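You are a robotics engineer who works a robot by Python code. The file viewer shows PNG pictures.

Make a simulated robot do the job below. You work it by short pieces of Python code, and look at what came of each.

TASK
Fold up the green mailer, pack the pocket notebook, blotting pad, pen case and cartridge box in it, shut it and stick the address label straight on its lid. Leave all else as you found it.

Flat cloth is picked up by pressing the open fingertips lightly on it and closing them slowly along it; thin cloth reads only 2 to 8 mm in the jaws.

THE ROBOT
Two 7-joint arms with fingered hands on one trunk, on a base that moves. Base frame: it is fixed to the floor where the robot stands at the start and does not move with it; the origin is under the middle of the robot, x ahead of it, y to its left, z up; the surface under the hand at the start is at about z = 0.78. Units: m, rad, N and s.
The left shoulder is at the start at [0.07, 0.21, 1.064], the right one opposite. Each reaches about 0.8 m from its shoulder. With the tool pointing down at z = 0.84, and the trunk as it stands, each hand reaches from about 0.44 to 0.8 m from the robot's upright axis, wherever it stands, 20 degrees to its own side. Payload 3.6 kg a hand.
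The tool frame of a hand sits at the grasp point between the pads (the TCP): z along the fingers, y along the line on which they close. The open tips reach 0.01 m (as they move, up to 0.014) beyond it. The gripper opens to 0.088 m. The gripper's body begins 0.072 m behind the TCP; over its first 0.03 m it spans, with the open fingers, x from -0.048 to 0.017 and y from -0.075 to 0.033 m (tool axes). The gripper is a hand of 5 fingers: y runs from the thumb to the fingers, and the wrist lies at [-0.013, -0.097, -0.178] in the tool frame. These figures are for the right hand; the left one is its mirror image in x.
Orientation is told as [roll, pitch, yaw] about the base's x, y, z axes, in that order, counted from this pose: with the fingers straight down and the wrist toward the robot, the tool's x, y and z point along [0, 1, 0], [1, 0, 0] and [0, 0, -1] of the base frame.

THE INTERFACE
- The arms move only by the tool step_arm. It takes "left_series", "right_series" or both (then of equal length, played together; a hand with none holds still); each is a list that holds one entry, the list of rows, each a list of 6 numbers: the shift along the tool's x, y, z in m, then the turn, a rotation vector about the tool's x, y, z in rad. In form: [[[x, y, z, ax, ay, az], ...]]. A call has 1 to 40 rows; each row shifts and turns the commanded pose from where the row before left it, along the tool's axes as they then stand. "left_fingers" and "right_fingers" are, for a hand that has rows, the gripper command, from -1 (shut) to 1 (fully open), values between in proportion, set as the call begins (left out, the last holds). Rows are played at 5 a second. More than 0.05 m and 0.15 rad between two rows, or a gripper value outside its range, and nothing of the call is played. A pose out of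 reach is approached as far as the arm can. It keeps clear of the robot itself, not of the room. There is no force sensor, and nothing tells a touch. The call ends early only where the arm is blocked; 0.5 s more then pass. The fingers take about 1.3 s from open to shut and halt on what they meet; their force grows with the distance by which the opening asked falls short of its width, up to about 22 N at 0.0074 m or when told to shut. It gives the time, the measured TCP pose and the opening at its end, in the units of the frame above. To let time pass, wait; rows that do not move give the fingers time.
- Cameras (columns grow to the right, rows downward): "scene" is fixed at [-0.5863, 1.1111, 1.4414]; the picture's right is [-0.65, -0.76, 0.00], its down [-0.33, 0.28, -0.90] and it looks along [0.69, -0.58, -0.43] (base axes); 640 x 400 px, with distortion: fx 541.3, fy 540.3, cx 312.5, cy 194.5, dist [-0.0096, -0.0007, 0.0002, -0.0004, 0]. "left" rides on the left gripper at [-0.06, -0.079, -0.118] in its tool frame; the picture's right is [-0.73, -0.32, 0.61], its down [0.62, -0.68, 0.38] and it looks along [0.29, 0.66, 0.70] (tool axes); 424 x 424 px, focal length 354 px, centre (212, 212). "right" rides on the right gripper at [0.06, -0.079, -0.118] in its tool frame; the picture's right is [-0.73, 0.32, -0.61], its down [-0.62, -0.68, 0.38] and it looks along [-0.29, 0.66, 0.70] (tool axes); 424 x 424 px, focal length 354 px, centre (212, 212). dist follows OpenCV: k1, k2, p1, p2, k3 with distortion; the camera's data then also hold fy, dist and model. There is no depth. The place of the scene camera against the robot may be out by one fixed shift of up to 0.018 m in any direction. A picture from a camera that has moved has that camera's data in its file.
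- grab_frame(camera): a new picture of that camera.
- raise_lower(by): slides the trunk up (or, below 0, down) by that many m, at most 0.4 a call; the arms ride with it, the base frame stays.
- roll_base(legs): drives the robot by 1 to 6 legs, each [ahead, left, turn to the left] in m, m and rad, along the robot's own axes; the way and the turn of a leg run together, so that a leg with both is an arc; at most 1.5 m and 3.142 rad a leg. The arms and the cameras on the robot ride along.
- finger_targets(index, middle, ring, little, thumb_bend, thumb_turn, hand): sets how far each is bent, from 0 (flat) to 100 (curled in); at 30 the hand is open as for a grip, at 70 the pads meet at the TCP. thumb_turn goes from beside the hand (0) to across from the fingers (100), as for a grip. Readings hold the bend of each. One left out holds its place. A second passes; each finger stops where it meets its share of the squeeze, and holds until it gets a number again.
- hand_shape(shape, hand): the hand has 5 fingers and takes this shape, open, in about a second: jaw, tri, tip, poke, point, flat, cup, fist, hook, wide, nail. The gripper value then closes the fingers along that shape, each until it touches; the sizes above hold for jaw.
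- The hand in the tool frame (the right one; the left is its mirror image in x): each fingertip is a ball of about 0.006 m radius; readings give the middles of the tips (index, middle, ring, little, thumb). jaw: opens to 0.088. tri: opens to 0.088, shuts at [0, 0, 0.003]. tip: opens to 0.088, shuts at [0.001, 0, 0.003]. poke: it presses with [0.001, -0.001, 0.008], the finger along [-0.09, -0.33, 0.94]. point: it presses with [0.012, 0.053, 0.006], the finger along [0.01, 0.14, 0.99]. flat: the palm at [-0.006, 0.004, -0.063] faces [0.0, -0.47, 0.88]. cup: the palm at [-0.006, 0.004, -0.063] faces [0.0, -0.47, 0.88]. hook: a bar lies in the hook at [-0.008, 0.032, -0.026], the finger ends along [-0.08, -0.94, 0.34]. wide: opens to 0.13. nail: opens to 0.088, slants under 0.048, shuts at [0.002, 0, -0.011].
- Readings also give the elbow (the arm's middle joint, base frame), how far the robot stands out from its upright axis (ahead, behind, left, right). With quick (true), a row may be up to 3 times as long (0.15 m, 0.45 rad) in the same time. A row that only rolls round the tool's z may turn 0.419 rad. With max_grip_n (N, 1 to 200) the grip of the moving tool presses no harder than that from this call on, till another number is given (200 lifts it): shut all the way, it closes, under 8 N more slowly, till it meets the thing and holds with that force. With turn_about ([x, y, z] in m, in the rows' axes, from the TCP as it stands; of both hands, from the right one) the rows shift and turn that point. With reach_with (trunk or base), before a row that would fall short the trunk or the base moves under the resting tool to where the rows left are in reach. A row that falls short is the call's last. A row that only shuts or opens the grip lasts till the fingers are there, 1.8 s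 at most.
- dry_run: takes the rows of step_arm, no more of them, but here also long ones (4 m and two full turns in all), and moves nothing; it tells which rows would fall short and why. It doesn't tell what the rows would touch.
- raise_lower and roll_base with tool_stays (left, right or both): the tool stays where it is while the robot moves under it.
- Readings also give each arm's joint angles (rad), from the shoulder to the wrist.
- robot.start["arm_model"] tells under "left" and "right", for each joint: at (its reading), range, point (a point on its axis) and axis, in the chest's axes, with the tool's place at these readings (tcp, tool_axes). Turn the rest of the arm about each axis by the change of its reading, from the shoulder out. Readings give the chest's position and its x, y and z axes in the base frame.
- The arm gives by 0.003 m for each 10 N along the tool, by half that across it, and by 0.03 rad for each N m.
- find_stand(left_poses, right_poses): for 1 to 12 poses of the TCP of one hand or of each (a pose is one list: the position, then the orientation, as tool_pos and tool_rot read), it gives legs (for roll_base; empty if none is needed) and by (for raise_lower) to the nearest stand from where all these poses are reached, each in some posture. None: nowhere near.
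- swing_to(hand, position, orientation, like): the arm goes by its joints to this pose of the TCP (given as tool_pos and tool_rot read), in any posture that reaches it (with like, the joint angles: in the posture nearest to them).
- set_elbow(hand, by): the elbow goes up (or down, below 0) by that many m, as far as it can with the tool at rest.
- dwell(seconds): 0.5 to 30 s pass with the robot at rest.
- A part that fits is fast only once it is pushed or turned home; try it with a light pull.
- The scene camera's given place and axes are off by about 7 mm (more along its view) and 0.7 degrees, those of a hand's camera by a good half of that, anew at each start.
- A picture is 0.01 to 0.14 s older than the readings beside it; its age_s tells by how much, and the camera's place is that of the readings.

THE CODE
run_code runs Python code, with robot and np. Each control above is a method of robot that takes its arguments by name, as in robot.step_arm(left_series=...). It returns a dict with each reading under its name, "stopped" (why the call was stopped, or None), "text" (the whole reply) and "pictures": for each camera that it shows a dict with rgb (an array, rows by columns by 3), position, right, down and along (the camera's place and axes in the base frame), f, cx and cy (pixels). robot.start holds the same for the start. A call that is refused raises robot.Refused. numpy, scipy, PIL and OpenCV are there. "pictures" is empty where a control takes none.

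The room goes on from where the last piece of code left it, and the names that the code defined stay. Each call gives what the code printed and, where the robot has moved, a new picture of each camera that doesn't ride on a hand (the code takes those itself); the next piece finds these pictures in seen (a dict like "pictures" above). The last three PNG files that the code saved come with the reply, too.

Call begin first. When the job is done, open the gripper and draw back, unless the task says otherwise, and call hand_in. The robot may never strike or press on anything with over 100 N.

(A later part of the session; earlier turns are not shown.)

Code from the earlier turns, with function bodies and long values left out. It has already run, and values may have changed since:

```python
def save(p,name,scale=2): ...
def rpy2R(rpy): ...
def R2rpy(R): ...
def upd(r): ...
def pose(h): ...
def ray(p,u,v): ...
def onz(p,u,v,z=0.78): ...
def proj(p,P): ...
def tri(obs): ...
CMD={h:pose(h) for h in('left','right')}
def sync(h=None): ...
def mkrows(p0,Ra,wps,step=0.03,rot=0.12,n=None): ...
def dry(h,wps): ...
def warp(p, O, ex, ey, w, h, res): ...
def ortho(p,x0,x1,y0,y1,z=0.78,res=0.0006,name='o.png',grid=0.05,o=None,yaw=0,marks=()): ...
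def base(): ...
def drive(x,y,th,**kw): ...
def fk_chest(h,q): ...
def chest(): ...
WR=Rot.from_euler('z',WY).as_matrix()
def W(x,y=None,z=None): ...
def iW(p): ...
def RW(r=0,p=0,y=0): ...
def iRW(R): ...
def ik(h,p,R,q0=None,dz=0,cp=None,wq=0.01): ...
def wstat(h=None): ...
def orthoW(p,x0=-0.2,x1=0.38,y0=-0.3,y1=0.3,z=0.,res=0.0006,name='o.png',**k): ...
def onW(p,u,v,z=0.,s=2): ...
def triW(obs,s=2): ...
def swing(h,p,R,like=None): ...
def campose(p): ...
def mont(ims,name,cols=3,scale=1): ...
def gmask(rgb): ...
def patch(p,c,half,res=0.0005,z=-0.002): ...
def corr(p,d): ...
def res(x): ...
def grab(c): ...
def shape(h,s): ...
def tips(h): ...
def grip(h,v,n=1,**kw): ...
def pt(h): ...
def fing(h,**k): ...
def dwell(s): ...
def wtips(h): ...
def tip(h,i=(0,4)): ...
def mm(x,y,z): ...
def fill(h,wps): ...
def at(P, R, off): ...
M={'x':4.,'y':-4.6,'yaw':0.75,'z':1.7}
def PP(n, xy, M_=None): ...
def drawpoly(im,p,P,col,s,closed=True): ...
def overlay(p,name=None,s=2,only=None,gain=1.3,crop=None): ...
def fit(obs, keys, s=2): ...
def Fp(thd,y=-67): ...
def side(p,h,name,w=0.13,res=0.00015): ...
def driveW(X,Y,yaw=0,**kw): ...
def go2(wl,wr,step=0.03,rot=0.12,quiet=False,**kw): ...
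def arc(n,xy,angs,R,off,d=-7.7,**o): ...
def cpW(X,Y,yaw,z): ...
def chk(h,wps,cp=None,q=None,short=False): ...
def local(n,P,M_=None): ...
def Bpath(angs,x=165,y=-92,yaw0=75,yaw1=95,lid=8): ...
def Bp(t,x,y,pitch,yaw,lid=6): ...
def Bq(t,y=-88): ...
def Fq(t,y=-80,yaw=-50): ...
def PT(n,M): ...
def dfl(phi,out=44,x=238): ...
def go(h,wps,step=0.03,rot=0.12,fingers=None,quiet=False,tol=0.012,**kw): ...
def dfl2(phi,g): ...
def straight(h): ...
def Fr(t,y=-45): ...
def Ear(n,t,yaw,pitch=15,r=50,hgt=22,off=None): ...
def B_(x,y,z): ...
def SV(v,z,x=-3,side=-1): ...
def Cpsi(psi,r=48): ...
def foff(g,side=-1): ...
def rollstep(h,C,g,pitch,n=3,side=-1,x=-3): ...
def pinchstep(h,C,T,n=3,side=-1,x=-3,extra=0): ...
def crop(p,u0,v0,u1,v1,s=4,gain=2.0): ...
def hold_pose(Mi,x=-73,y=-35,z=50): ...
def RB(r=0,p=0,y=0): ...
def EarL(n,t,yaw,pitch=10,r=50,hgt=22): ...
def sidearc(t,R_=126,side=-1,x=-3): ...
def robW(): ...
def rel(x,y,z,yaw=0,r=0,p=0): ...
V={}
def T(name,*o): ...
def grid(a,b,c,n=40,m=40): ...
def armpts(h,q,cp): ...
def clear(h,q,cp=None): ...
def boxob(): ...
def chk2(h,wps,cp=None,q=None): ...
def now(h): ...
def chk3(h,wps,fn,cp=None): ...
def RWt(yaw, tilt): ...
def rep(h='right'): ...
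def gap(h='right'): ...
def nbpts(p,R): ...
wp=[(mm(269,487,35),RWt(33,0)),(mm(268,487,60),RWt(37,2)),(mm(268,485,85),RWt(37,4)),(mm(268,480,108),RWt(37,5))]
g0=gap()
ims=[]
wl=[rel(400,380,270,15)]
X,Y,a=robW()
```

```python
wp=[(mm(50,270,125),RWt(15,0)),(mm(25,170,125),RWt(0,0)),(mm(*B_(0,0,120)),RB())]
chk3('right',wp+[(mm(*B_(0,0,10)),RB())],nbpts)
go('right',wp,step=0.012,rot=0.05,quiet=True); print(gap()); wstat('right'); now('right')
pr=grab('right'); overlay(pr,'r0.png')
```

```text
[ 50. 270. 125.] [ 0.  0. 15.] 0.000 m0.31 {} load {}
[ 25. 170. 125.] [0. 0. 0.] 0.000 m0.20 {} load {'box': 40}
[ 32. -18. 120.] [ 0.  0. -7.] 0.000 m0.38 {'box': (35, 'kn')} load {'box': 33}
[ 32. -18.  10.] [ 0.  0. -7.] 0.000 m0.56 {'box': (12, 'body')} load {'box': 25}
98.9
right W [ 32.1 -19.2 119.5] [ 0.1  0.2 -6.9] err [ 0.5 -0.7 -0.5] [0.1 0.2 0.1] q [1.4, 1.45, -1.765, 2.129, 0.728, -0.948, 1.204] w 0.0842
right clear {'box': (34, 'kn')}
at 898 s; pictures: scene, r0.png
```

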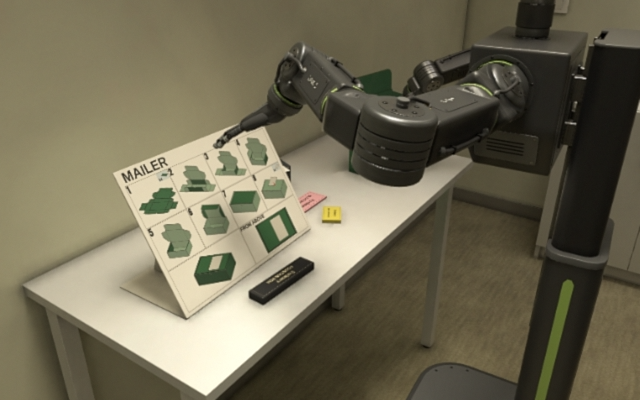

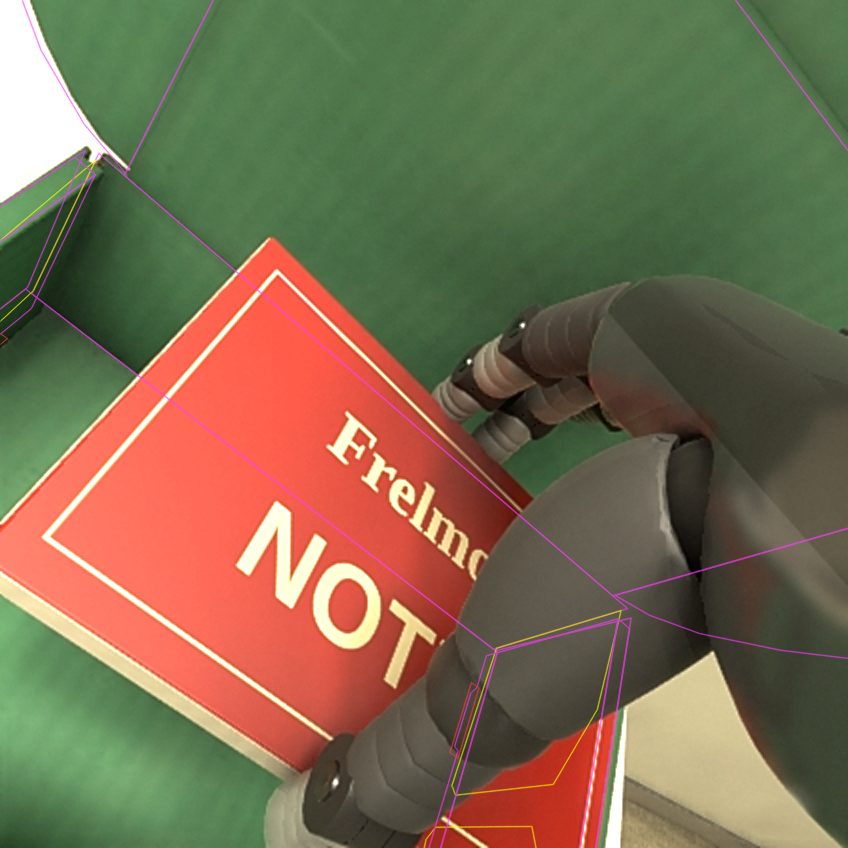

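```python
print(np.round(tips('right')*1000,1))
go('right',[(mm(*B_(-3,1,100)),RB()),(mm(*B_(-3,1,25)),RB())],step=0.01,quiet=True); print(gap()); a=grab('right')
go('right',[(mm(*B_(-3,1,11)),RB())],step=0.003,quiet=True); print(gap()); wstat('right'); rep()
fing('right',index=27,middle=26,ring=24,little=22,thumb_bend=6); rep()
b=grab('right'); mont([overlay(a),overlay(b)],'m.png',2)
```

```text
[[  5.7  47.1   1.2]
 [ -9.6  47.1   2.1]
 [-26.1  71.   -9.9]
 [-39.8  50.6 -16.7]
 [ -1.1 -51.8   0.2]]
98.9
98.9
right W [ 29.1 -16.8  12.6] [ 0.   0.1 -7. ] err [0.4 0.3 1.6] [0.  0.1 0.1] q [1.251, 1.3, -1.932, 1.955, 0.394, -0.778, 1.51] w 0.0842
w 0.0842 [34.0, 33.0, 12.0, 26.0, 20.0, 98.0] tipsW z [11.4 10.5 21.2 29.2 12.5] tool [[47.1, 1.2], [47.1, 2.1], [-51.8, 0.2]]
w 0.0965 [32.0, 26.0, 22.0, 26.0, 7.0, 98.0] tipsW z [10.8  9.3 14.2 30.  15.2] tool [[50.5, 0.7], [55.2, 2.2], [-60.5, -3.5]]
at 903 s; pictures: scene, m.png
```

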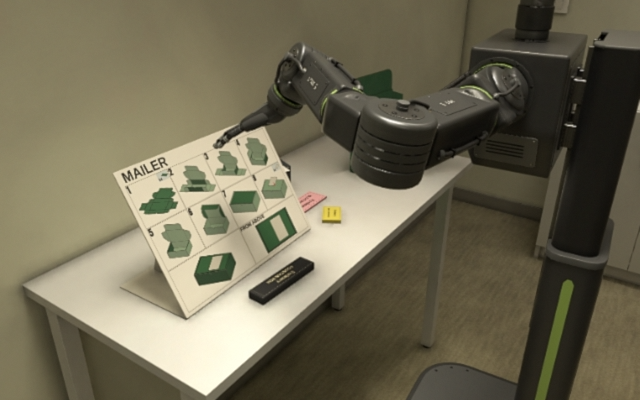

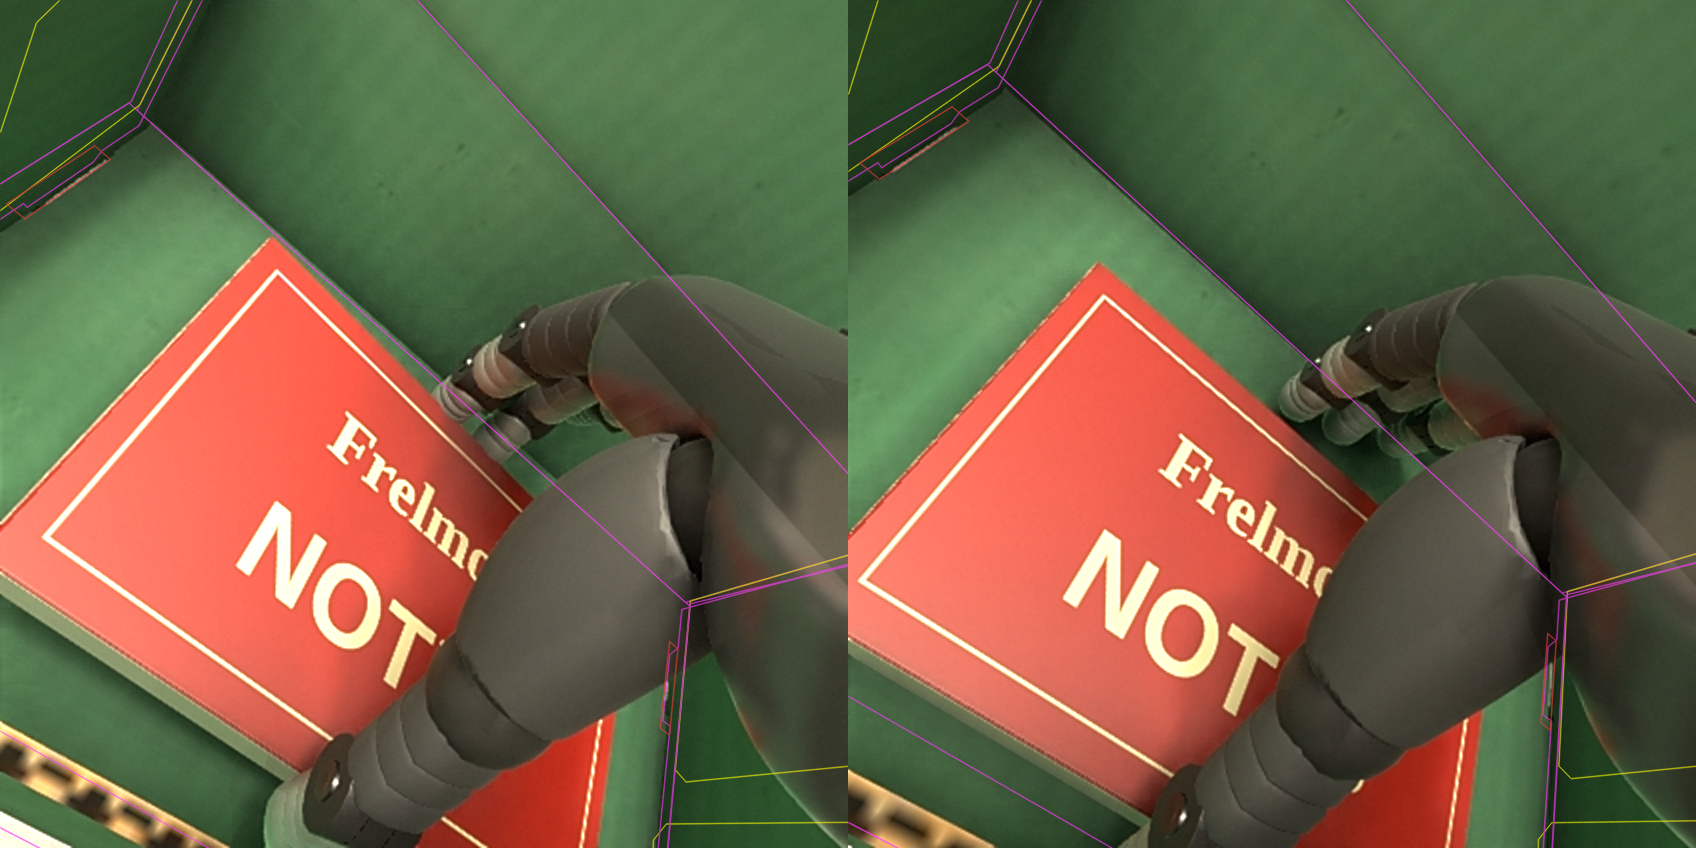

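```python
go('right',[(mm(*B_(-1,1,25)),RB()),(mm(*B_(0,1,110)),RB()),(mm(*B_(-30,0,140)),RB())],step=0.015,quiet=True)
shape('right','jaw'); pr=grab('right'); overlay(pr,'r0.png')
go('right',[(mm(10,170,140),RWt(5,0)),(mm(20,290,110),RWt(10,0))],quiet=True); V[17]=grab('right')
go('right',[(mm(70,290,80),RWt(40,0))],quiet=True); V[18]=grab('right'); wstat('right')
save(V[17],'r1.png'); save(V[18],'r2.png')
```

```text
right W [ 72.1 289.3  79.6] [-0.3 -0.2 40.4] err [ 2.1 -0.7 -0.4] [-0.2 -0.4  0.4] q [1.609, 0.576, -2.079, 1.819, 0.833, -0.646, 1.065] w 0.0865
at 912 s; pictures: scene, r0.png, r1.png, r2.png
```

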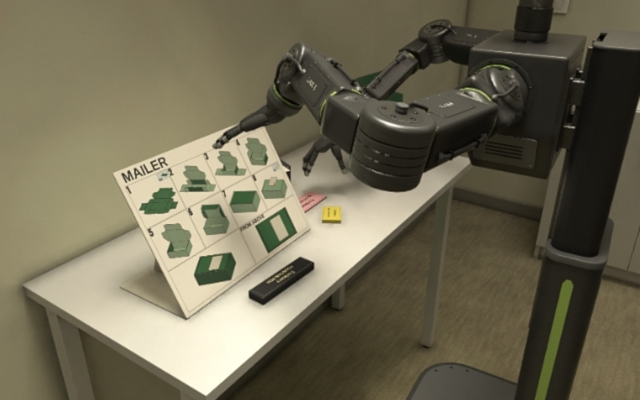

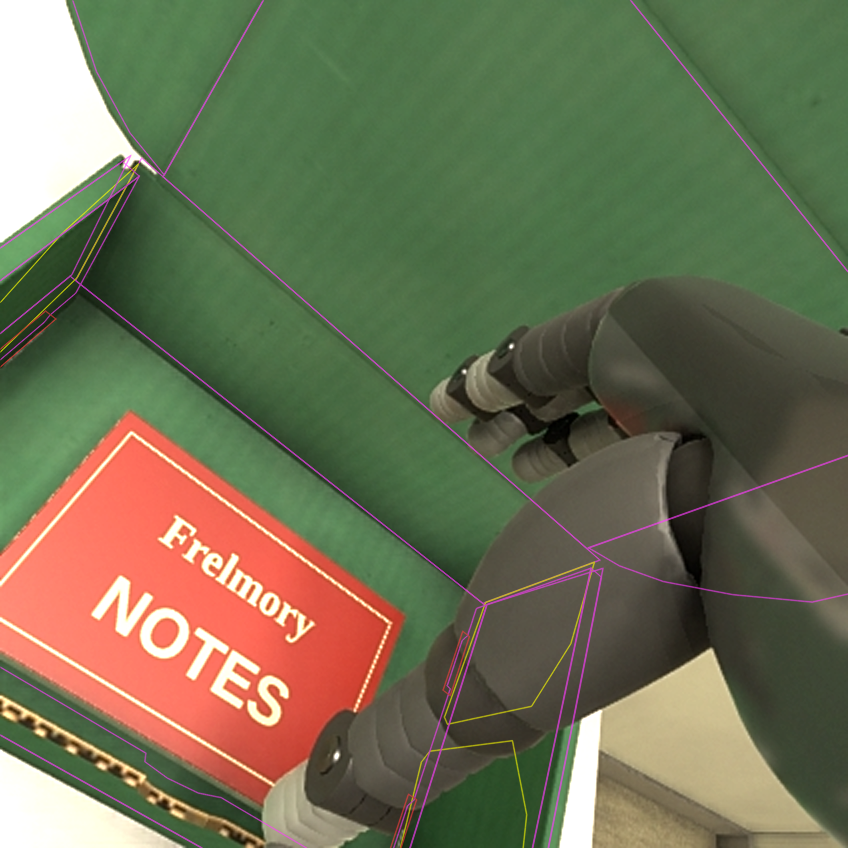

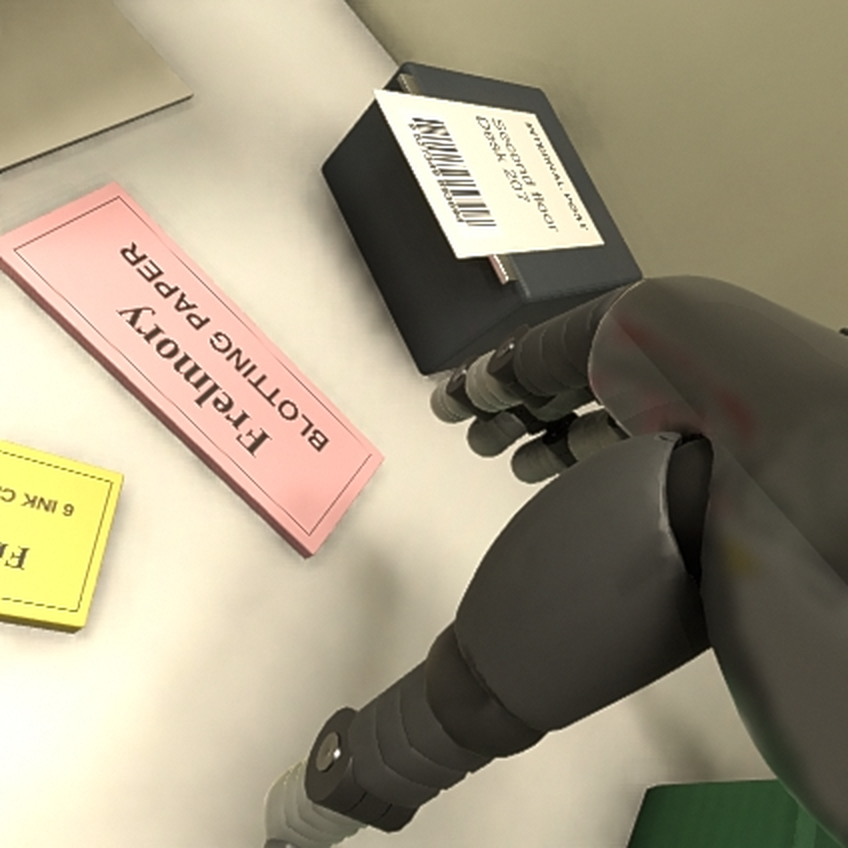

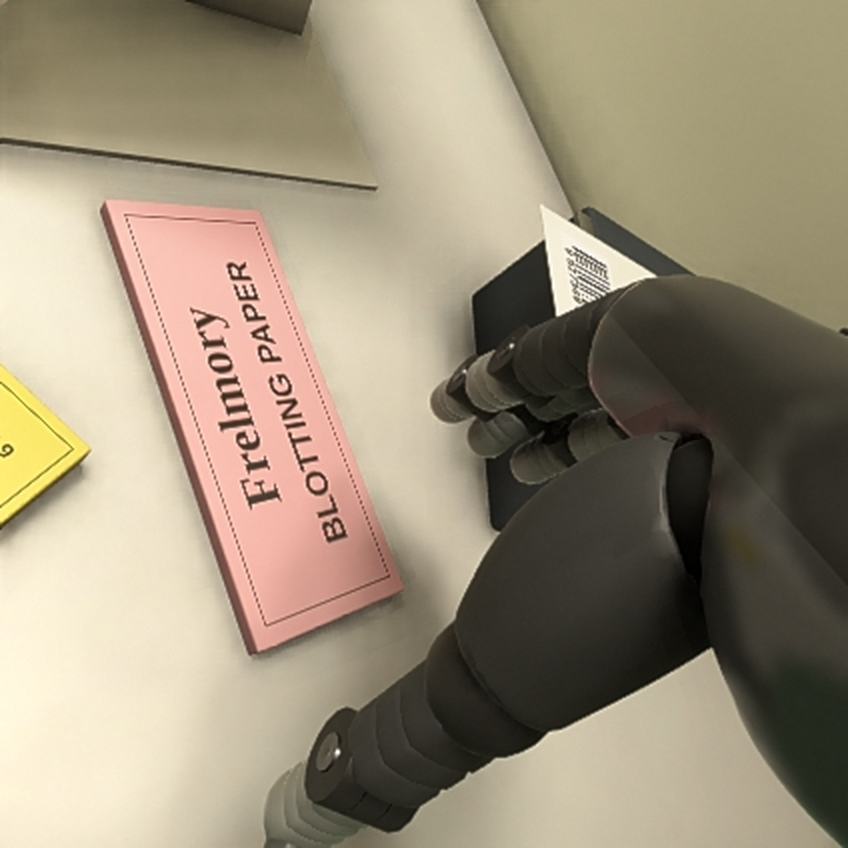

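```python
obs=[(pr,'F',(-144,11),140,778),(pr,'F',[(-144,11),(-144,115)],0,705),(pr,'F',[(-144,-11),(-144,-115)],262,838),(pr,'dL',(146,107),157,174),(pr,'B',[(72,-100),(72,100)],80,290),(pr,'B',[(72,-100),(72,100)],440,575),(pr,'oL',[(-72,191),(72,191)],0,246)]
Mk=dict(M); fit(obs[:6],['x','y','F'])
T('pad nr',(17,315,554),(18,257,652)); T('pad fr',(17,383,459),(18,403,587)); T('pad fl',(17,118,183),(18,260,210))
T('pad nr bottom',(17,307,558),(18,249,655))
for z in (0.003,0.004,0.005,0.006): print(z,onW(V[18],106,201,z)*1000,onW(V[18],100,209,0)*1000,onW(V[17],315,554,z)*1000,onW(V[17],307,558,0)*1000)
mont([crop(V[18],35,85,85,135,10,1.1),crop(V[17],130,250,180,300,10,1.1)],'m.png',2)
print([np.round(np.linalg.solve(PT('base',M)[0],onW(pr,u,v,0.0097)*1000-PT('base',M)[1])) for u,v in [(129,410),(405,615)]])
```

```text
{'x': 29.0, 'y': -18.9, 'F': 88.9} res [-2.2 -1.6 -2.5 -3.1  2.2  2.6  0.2 -0.1]
pad nr [ 68.9 284.3  10.4] [[-0.1  0.2]
 [ 0.2 -0.2]]
pad fr [124.8 287.    9.8] [[ 0.6 -0.8]
 [-1.1  0.6]]
pad fl [117.2 431.1  13.4] [[ 0.4 -0.5]
 [-0.6  0.2]]
pad nr bottom [ 69.5 284.2   3.9] [[ 0.  0.]
 [ 0. -0.]]
0.003 [ 66.927 436.012   3.   ] [ 65.621  434.8761   0.    ] [ 73.6294 282.5716   3.    ] [ 71.8672 283.292    0.    ]
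0.004 [ 66.4412 435.2432   4.    ] [ 65.621  434.8761   0.    ] [ 73.0063 282.8065   4.    ] [ 71.8672 283.292    0.    ]
0.005 [ 65.9554 434.4744   5.    ] [ 65.621  434.8761   0.    ] [ 72.3832 283.0413   5.    ] [ 71.8672 283.292    0.    ]
0.006 [ 65.4697 433.7055   6.    ] [ 65.621  434.8761   0.    ] [ 71.7601 283.2762   6.    ] [ 71.8672 283.292    0.    ]
[array([38., 68.,  8.]), array([ 39., -73.,   8.])]
at 912 s; pictures: m.png
```

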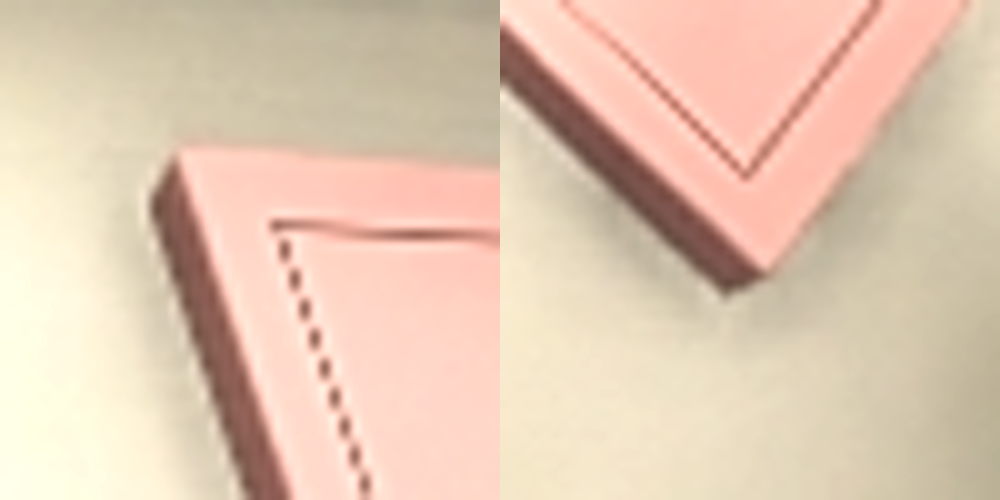

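```python
print(onW(V[18],403,587,0.0053)*1000,onW(V[18],260,210,0.0053)*1000)
grip('right',0.6,n=4); rep()
wp=[(mm(85,345,60),RWt(12,0)),(mm(97.2,362,25),RWt(2.3,0))]
chk2('right',wp+[(mm(97,362,9),RWt(2.3,0))])
go('right',wp,step=0.02,quiet=True); now('right'); V[19]=grab('right'); wstat('right')
save(V[19],'r0.png'); orthoW(V[19],0.03,0.17,0.26,0.46,z=0.0053,res=0.0003,name='o.png');
```

```text
[129.5639 287.1469   5.3   ] [124.0915 437.7847   5.3   ]
w 0.0699 [38.0, 38.0, 38.0, 38.0, 38.0, 99.0] tipsW z [75.8 76.9 79.8 92.3 77.1] tool [[40.9, 4.2], [41.2, 3.2], [-42.1, 2.7]]
[ 85. 345.  60.] [ 0.  0. 12.] [ 1.42  0.33 -1.89  1.64  0.69 -1.09  1.53] 0.000 0.000 m0.32 {'disp': (53, 'kn')}
[ 97. 362.  25.] [0. 0. 2.] [ 1.35  0.19 -1.91  1.45  0.67 -1.14  1.67] 0.000 0.000 m0.28 {'board': (48, 'cam'), 'disp': (25, 'kn')}
[ 97. 362.   9.] [0. 0. 2.] [ 1.28  0.19 -1.87  1.41  0.62 -1.14  1.64] 0.000 0.000 m0.28 {'board': (42, 'cam'), 'disp': (22, 'kn')}
right clear {'board': (50, 'cam'), 'disp': (26, 'kn')}
right W [ 98.  360.4  25. ] [-0.1  0.1  2.2] err [ 0.8 -1.6  0. ] [-0.1  0.1 -0.1] q [1.361, 0.201, -1.934, 1.463, 0.681, -1.127, 1.688] w 0.0698
at 915 s; pictures: scene, r0.png, o.png
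```

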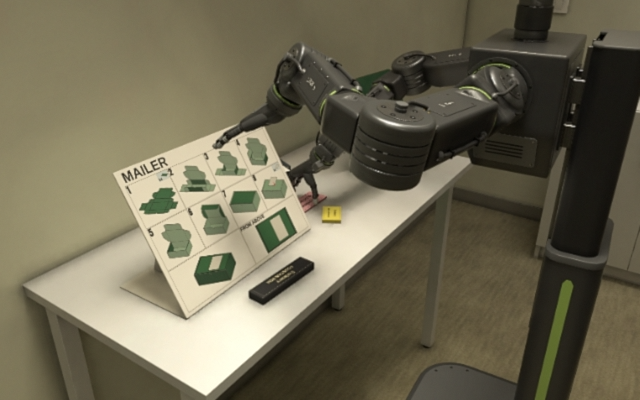

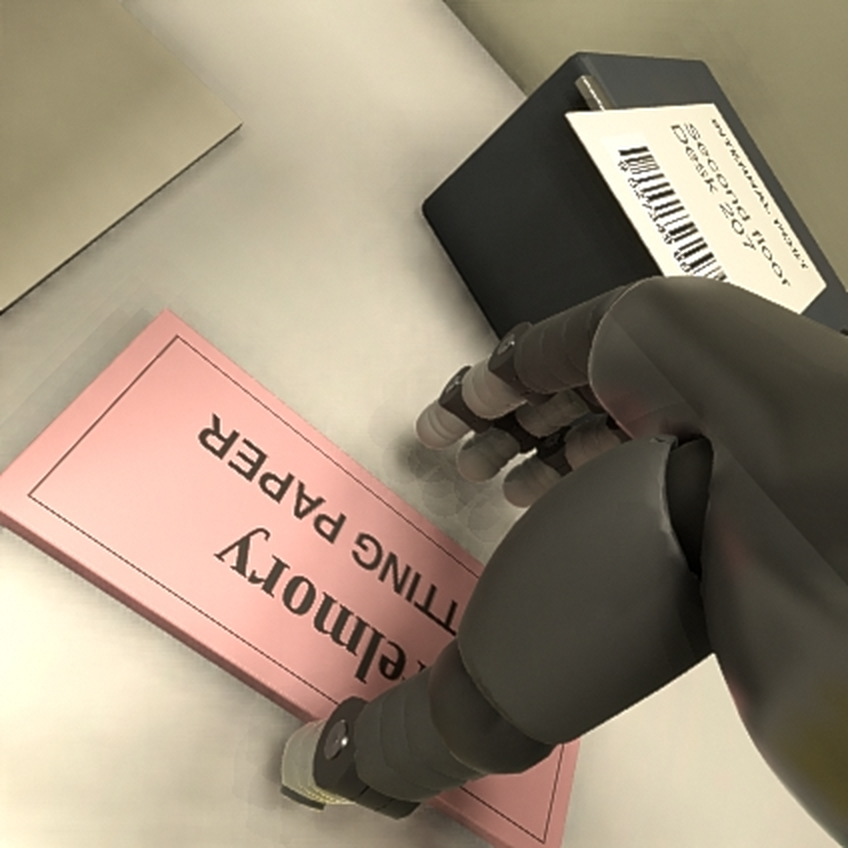

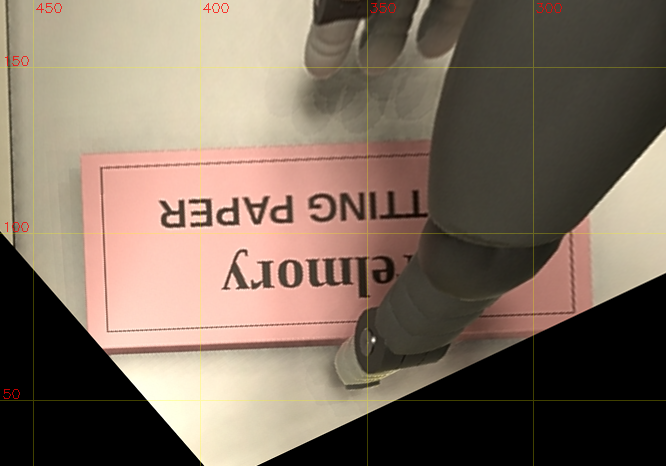

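```python
shape('right','tri'); grip('right',0.5,n=4); rep()
go('right',[(mm(97,362,8.5),RWt(2.3,-0.7))],step=0.004,quiet=True); wstat('right'); rep()
grip('right',-1,max_grip_n=5); rep(); print(gap()); a=grab('right')
p,R=CMD['right']; go('right',[(p+[0,0,0.012],R)],step=0.003,quiet=True); rep(); print(gap()); b=grab('right'); dwell(3); rep(); print(gap()); c=grab('right')
mont([a,b,c],'m.png',3,1.5)
```

```text
w 0.0667 [40.0, 40.0, 95.0, 96.0, 40.0, 99.0] tipsW z [21.8 21.9 70.9 77.  22.4] tool [[39.2, 3.0], [39.6, 2.9], [-38.6, 2.6]]
right W [ 97.8 359.8   9.7] [ 0.1 -1.   2.2] err [ 0.8 -2.2  1.2] [ 0.1 -0.3 -0.1] q [1.325, 0.188, -1.944, 1.431, 0.63, -1.11, 1.709] w 0.0669
w 0.0669 [40.0, 40.0, 95.0, 96.0, 39.0, 99.0] tipsW z [ 7.4  7.5 55.6 61.6  6. ] tool [[39.2, 3.0], [39.6, 2.9], [-40.7, 3.0]]
w 0.0556 [46.0, 46.0, 95.0, 96.0, 43.0, 99.0] tipsW z [ 8.   7.1 55.7 61.8  6.7] tool [[31.8, 2.3], [31.8, 3.1], [-37.1, 2.6]]
68.9
w 0.0535 [47.0, 47.0, 100.0, 100.0, 45.0, 99.0] tipsW z [17.3 18.  72.3 77.9 18.6] tool [[31.8, 3.6], [30.9, 2.9], [-35.7, 1.3]]
67.05
w 0.0535 [47.0, 47.0, 100.0, 100.0, 45.0, 99.0] tipsW z [17.2 17.9 73.1 78.2 18.4] tool [[31.8, 3.6], [30.9, 2.9], [-35.7, 1.3]]
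67.05
at 924 s; pictures: scene, m.png
```

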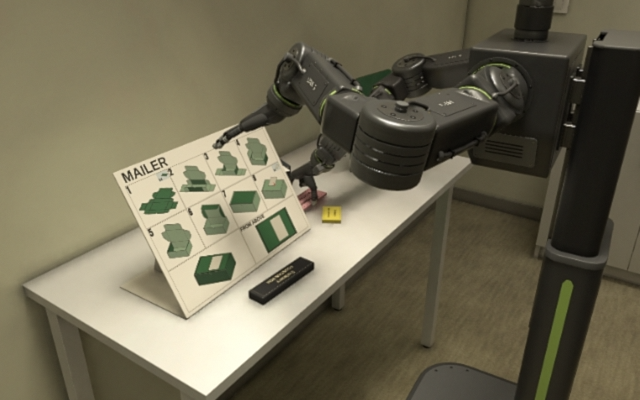

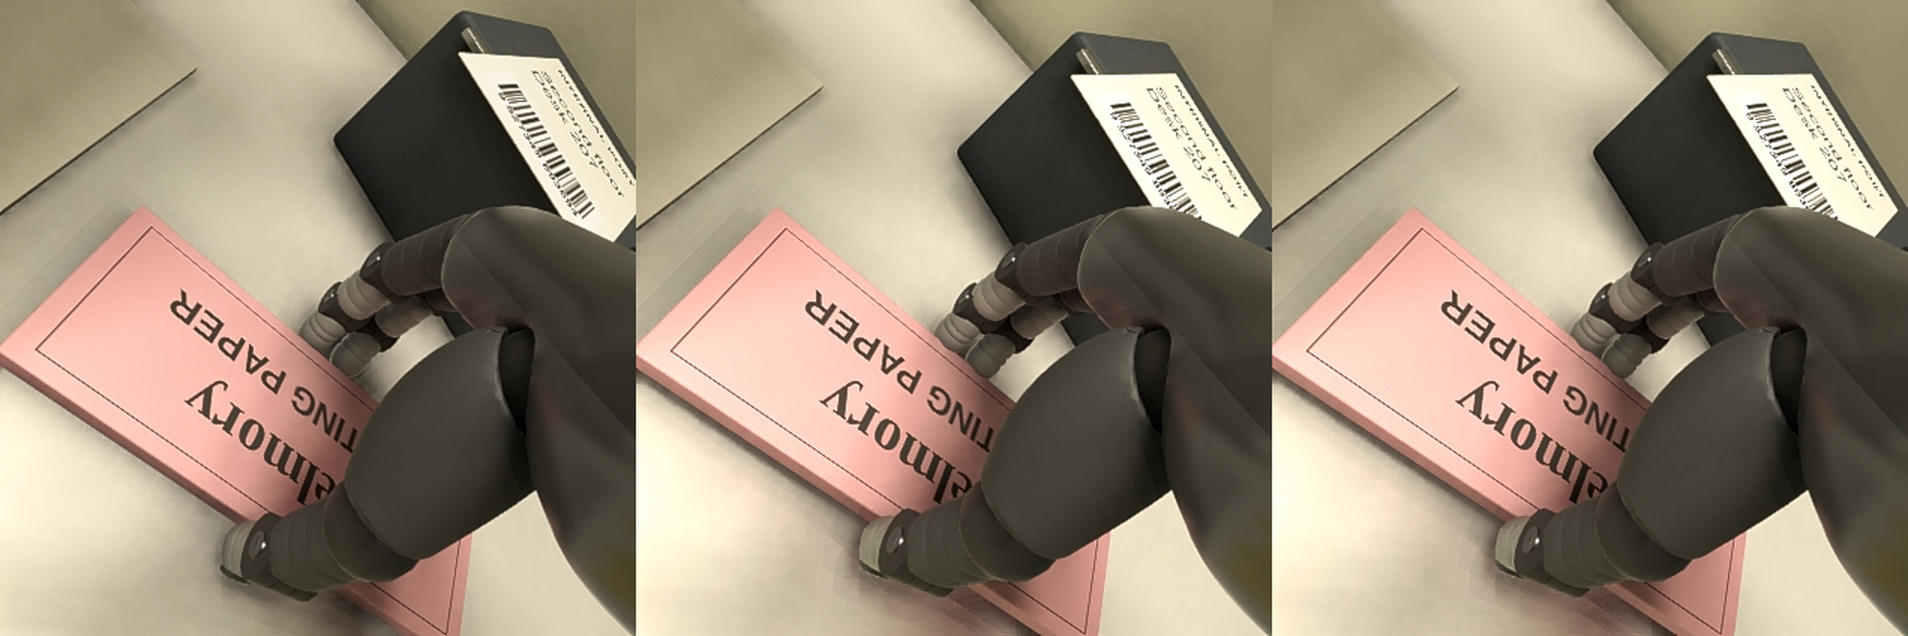

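```python
boxob(); g0=gap()
def padpts(p,R): 
    c=np.array([(x,y,z) for x in np.linspace(-76,76,15) for y in (-31,0,26) for z in (3,9)])
    return iW(p)*1000+c@(WR.T@R).T
wp=[(mm(95,345,30),RWt(2,0)),(mm(50,225,35),RWt(-3,0)),(mm(40,220,105),RWt(-5,0)),(mm(*B_(5,0,105)),RB()),(mm(*B_(19,0,70)),RB()),(mm(*B_(20,0,30)),RB())]
chk3('right',wp,padpts)
for w in wp:
    go('right',[w],step=0.012,rot=0.05,quiet=True); print(round(gap(),1),end=' ')
    if gap()<g0-3: print('slipped'); break
wstat('right'); pr=grab('right'); overlay(pr,'r0.png')
```

```text
[ 95. 345.  30.] [0. 0. 2.] 0.000 m0.27 {'disp': (31, 'kn')} load {'board': 52}
[ 50. 225.  35.] [ 0.  0. -3.] 0.000 m0.20 {} load {'box': 49}
[ 40. 220. 105.] [ 0.  0. -5.] 0.000 m0.19 {} load {'box': 49}
[ 34. -19. 105.] [ 0.  0. -7.] 0.000 m0.40 {'box': (30, 'kn')} load {'box': 41}
[ 48. -21.  70.] [ 0.  0. -7.] 0.000 m0.50 {'box': (15, 'kn')} load {'box': 30}
[ 49. -21.  30.] [ 0.  0. -7.] 0.000 m0.55 {'box': (14, 'kn')} load {'box': 27}
67.0 68.5 68.5 67.5 66.5 67.5 right W [ 50.5 -22.6  30.1] [ 0.1  0.1 -6.9] err [ 1.7 -1.2  0.1] [0.1 0.1 0.2] q [1.513, 1.265, -2.161, 1.915, 0.49, -0.731, 1.494] w 0.0532
at 936 s; pictures: scene, r0.png
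```

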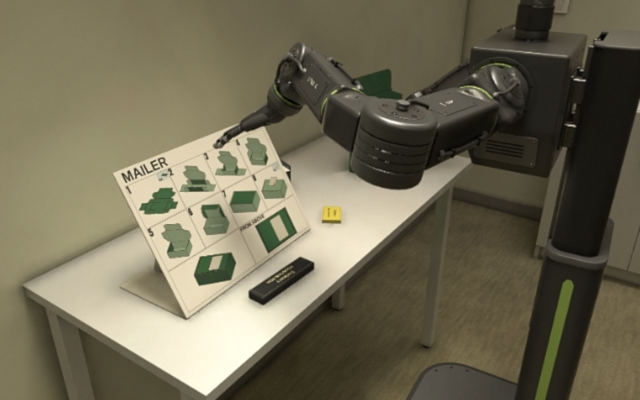

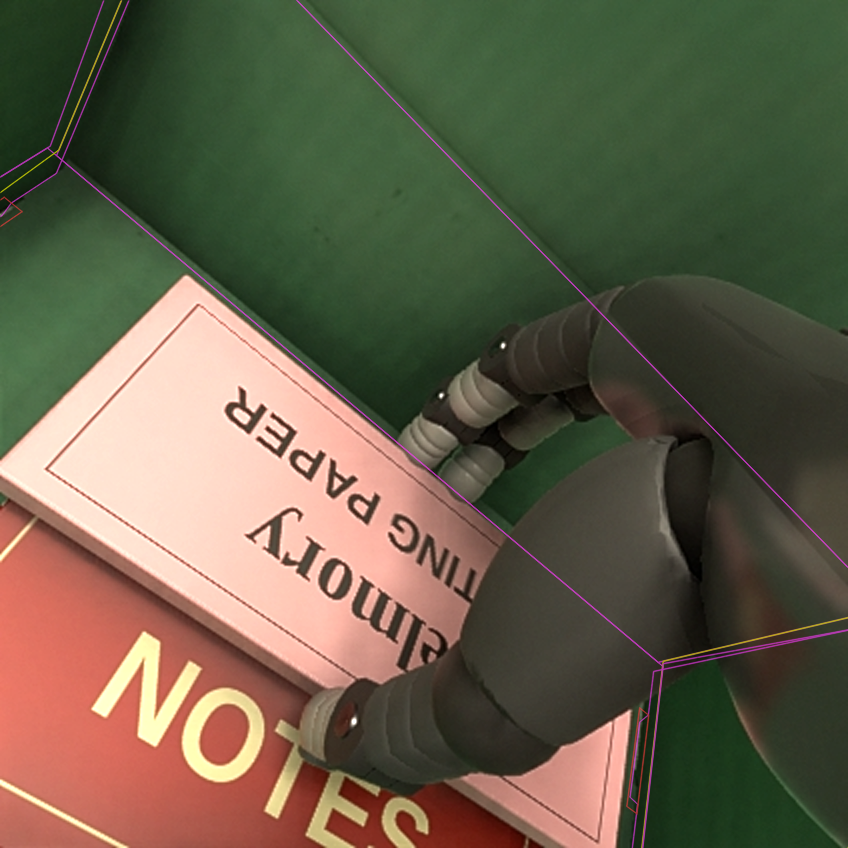

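```python
go('right',[(mm(*B_(19,0,20.5)),RB())],step=0.003,quiet=True); wstat('right')
grip('right',0.45,n=5); rep()
go('right',[(mm(*B_(17,0,40)),RB()),(mm(*B_(5,0,110)),RB()),(mm(*B_(-20,0,130)),RB())],step=0.015,quiet=True)
pr=grab('right'); overlay(pr,'r0.png')
shape('right','jaw'); grip('right',0.6,n=2,max_grip_n=200)
go('right',[(mm(10,200,130),RWt(10,0)),(mm(-10,340,70),RWt(30,0))],quiet=True); V[20]=grab('right'); save(V[20],'r1.png')
wl=[(mm(-75,680,150),RWt(0,0)),(mm(-78,678,60),RWt(-4,0))]; chk2('left',wl)
shape('left','jaw'); grip('left',0.5,n=2)
go('left',wl,quiet=True); V[21]=grab('left'); save(V[21],'l0.png'); wstat()
```

```text
right W [ 49.6 -24.3  20.8] [ 0.1  0.  -6.9] err [ 1.7 -3.1  0.3] [ 0.1 -0.   0.2] q [1.485, 1.251, -2.159, 1.899, 0.461, -0.723, 1.524] w 0.0534
w 0.0647 [42.0, 42.0, 100.0, 100.0, 39.0, 98.0] tipsW z [16.3 17.5 73.5 78.5 19.5] tool [[35.5, 4.2], [37.2, 3.0], [-41.5, 1.2]]
[-75. 680. 150.] [0. 0. 0.] [ 0.32  1.71 -0.69  2.29  0.88 -0.73  0.92] 0.000 0.000 m0.22 {}
[-78. 678.  60.] [ 0.  0. -4.] [ 0.26  1.53 -0.86  2.15  0.61 -0.61  0.94] 0.000 0.000 m0.36 {}
left W [-79.2 675.3  58.6] [-0.1  0.2 -4. ] err [-1.2 -2.7 -1.4] [-0.1  0.2 -0. ] q [1.883, 1.546, -2.478, 2.176, 0.611, -0.609, 0.983] w 0.0661
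right W [ -9.2 339.4  71.1] [-0.2 -0.3 30. ] err [ 0.8 -0.6  1.1] [ 0.  -0.4  0. ] q [1.504, 0.447, -2.011, 2.035, 0.578, -1.052, 1.534] w 0.072
at 954 s; pictures: scene, r0.png, r1.png, l0.png
```

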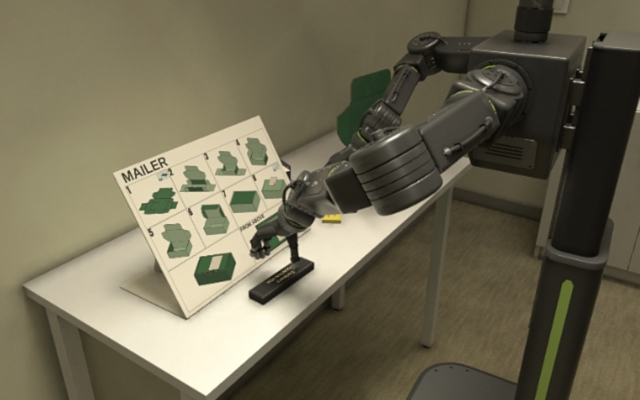

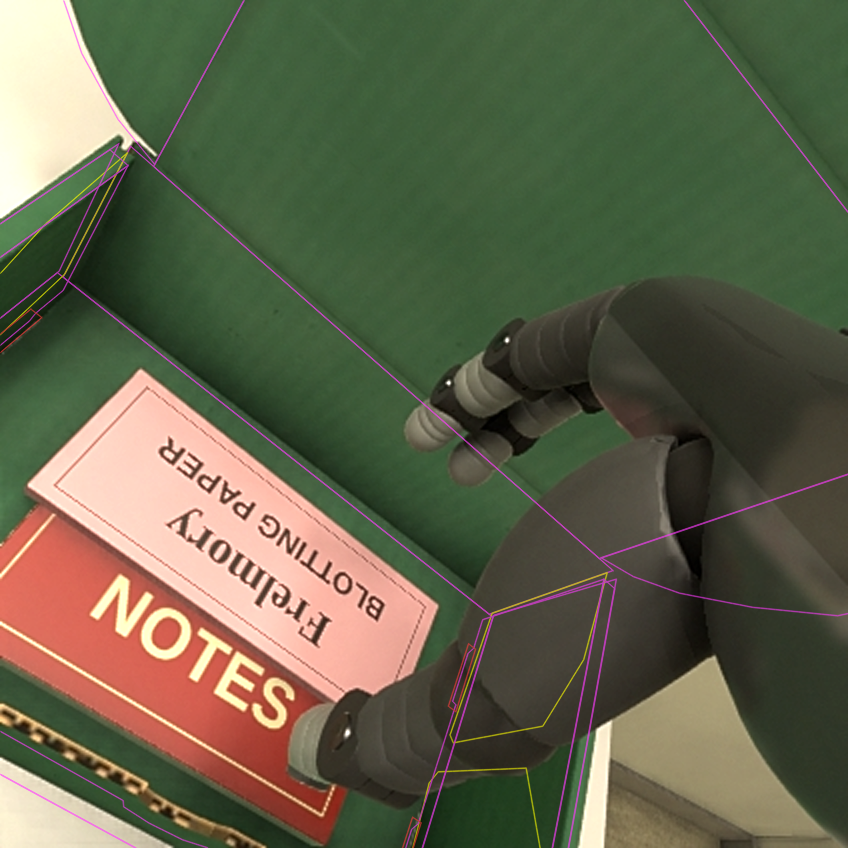

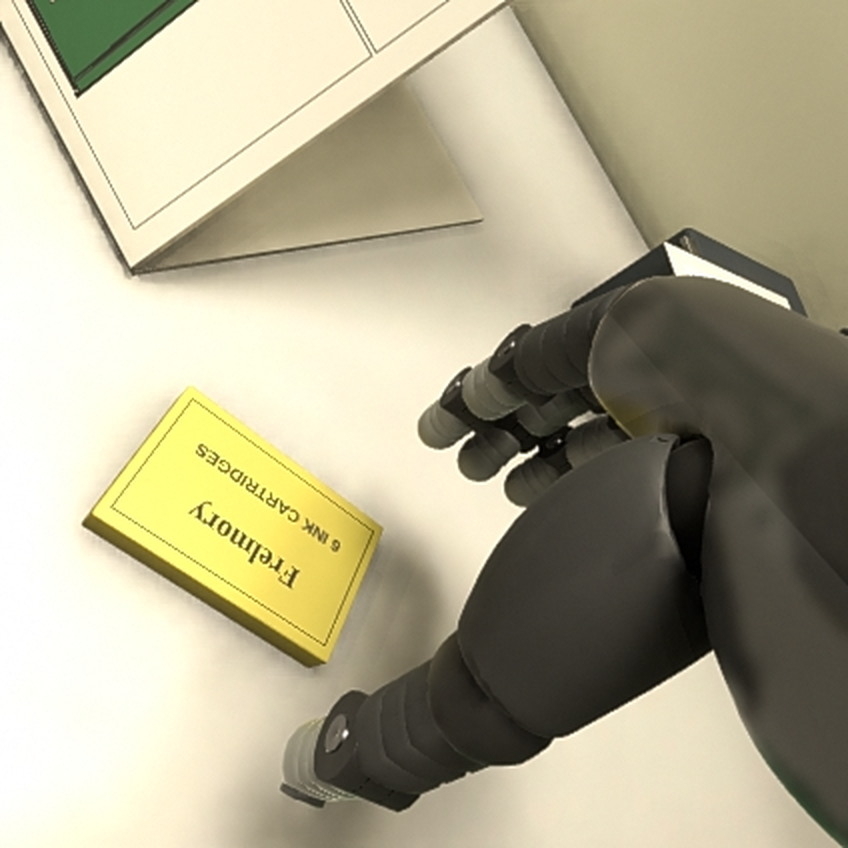

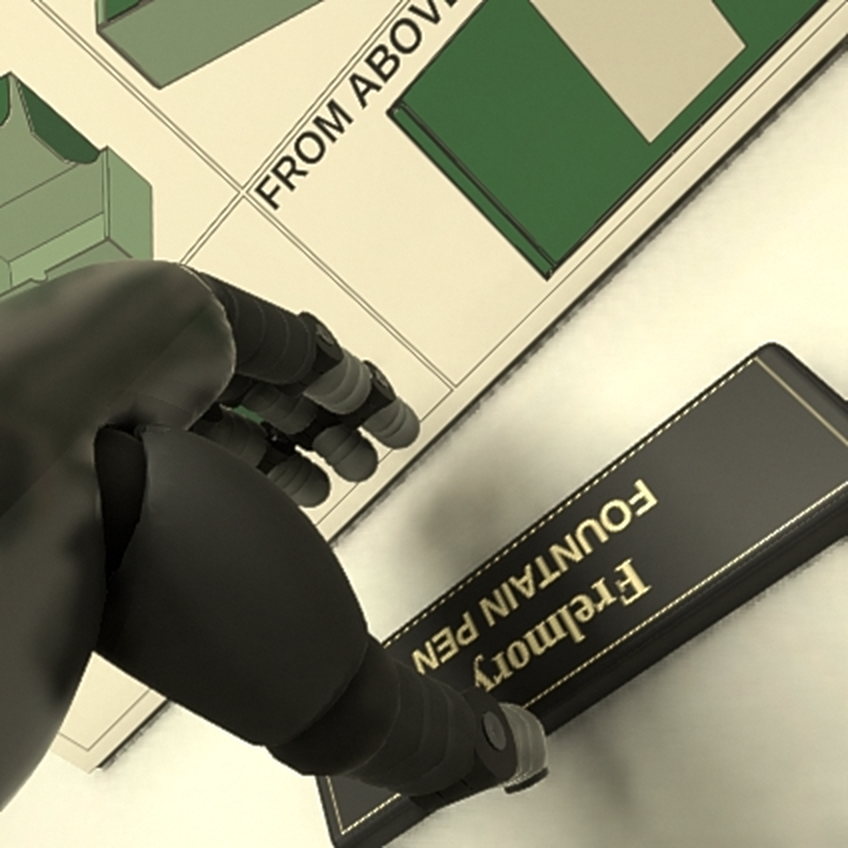

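```python
for z in (0.012,0.014,0.016): print(z,onW(V[20],92,512,z)*1000,onW(V[20],83,523,0)*1000,onW(V[20],327,662,z)*1000,onW(V[20],309,666,0)*1000)
print([np.round(onW(V[20],*uv,0.013)*1000,1) for uv in [(190,386),(383,530),(327,662),(92,512)]])
T('pen far right line corner',(21,756,357),(4,695,437),(3,426,629))
T('pen near left line corner',(21,342,833),(4,438,503))
orthoW(V[21],-0.14,0.0,0.57,0.79,z=0.016,res=0.0003,name='o.png');
```

```text
0.012 [-40.0297 386.2133  12.    ] [-38.7024 386.5416   0.    ] [ -0.2502 323.6481  12.    ] [  1.0894 323.656    0.    ]
0.014 [-40.7837 385.8414  14.    ] [-38.7024 386.5416   0.    ] [ -1.4518 323.9803  14.    ] [  1.0894 323.656    0.    ]
0.016 [-41.5377 385.4696  16.    ] [-38.7024 386.5416   0.    ] [ -2.6535 324.3125  16.    ] [  1.0894 323.656    0.    ]
[array([ -1. , 410.7,  13. ]), array([ 38.2, 348.2,  13. ]), array([ -0.9, 323.8,  13. ]), array([-40.4, 386. ,  13. ])]
pen far right line corner [-66.1 597.9  15.6] [[-1.8 -0.9]
 [ 0.5  0.7]
 [-0.1  0.1]]
pen near left line corner [-56.4 831.3 -80.8] [[ 0.5 -0.6]
 [-0.3  0.1]]
at 954 s; pictures: o.png
```

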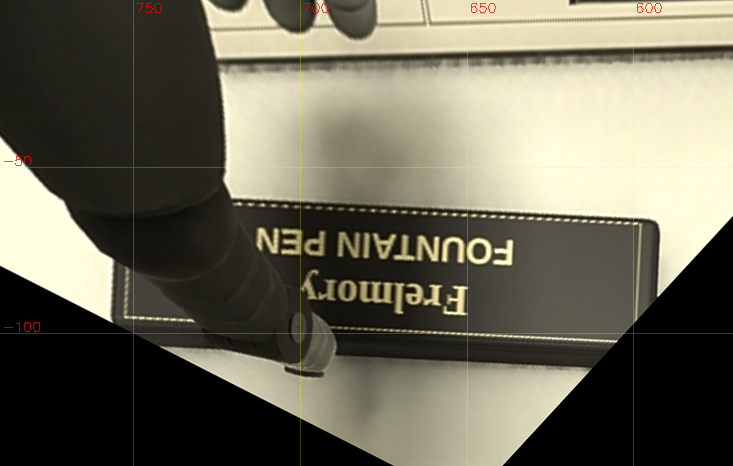

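```python
go('left',[(mm(-82,671,35),RWt(-3,0)),(mm(-82,671,11),RWt(-3,0))],step=0.008,quiet=True); wstat('left'); a0=grab('left')
grip('left',-1,max_grip_n=12); rep('left')
p,R=CMD['left']; go('left',[(p+[0,0,0.02],R)],step=0.004,quiet=True); rep('left'); a=grab('left')
shape('right','tri'); grip('right',0.45,n=2)
go('right',[(mm(-1,369,35),RWt(32.3,0))],step=0.015,quiet=True); b0=grab('right')
go('right',[(mm(-1,369,9.5),RWt(32.3,-0.5))],step=0.006,quiet=True); wstat('right')
grip('right',-1,max_grip_n=7); rep()
p,R=CMD['right']; go('right',[(p+[0,0,0.02],R)],step=0.004,quiet=True); rep(); b=grab('right')
mont([a0,a,b0,b],'m.png',2,1.5)
```

```text
left W [-82.1 670.2  10.5] [ 0.1  0.  -2.9] err [-0.1 -0.8 -0.5] [ 0.1 -0.   0.1] q [1.648, 1.426, -2.423, 2.114, 0.279, -0.562, 1.347] w 0.0661
w 0.0349 [55.0, 55.0, 56.0, 58.0, 55.0, 100.0] tipsW z [ 6.7  7.5 11.1 20.   8.8] tool [[22.6, 3.6], [21.4, 2.9], [-27.2, 1.7]]
w 0.034 [55.0, 55.0, 56.0, 58.0, 53.0, 100.0] tipsW z [27.2 27.2 30.8 39.7 27.3] tool [[22.3, 2.8], [21.4, 2.9], [-28.3, 2.9]]
right W [ -0.9 367.7  10.2] [-0.2 -0.6 32.4] err [ 0.1 -1.3  0.7] [-0.2 -0.2  0.1] q [1.361, 0.333, -2.035, 1.824, 0.468, -0.958, 1.522] w 0.0634
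w 0.0466 [48.0, 48.0, 95.0, 96.0, 50.0, 100.0] tipsW z [ 6.   7.5 56.3 61.1  7.5] tool [[30.1, 4.4], [30.1, 3.0], [-28.6, 2.3]]
w 0.0436 [49.0, 49.0, 100.0, 100.0, 52.0, 100.0] tipsW z [27.3 27.9 85.  88.5 27.5] tool [[29.1, 3.8], [28.7, 3.2], [-26.5, 3.0]]
at 967 s; pictures: scene, m.png
```

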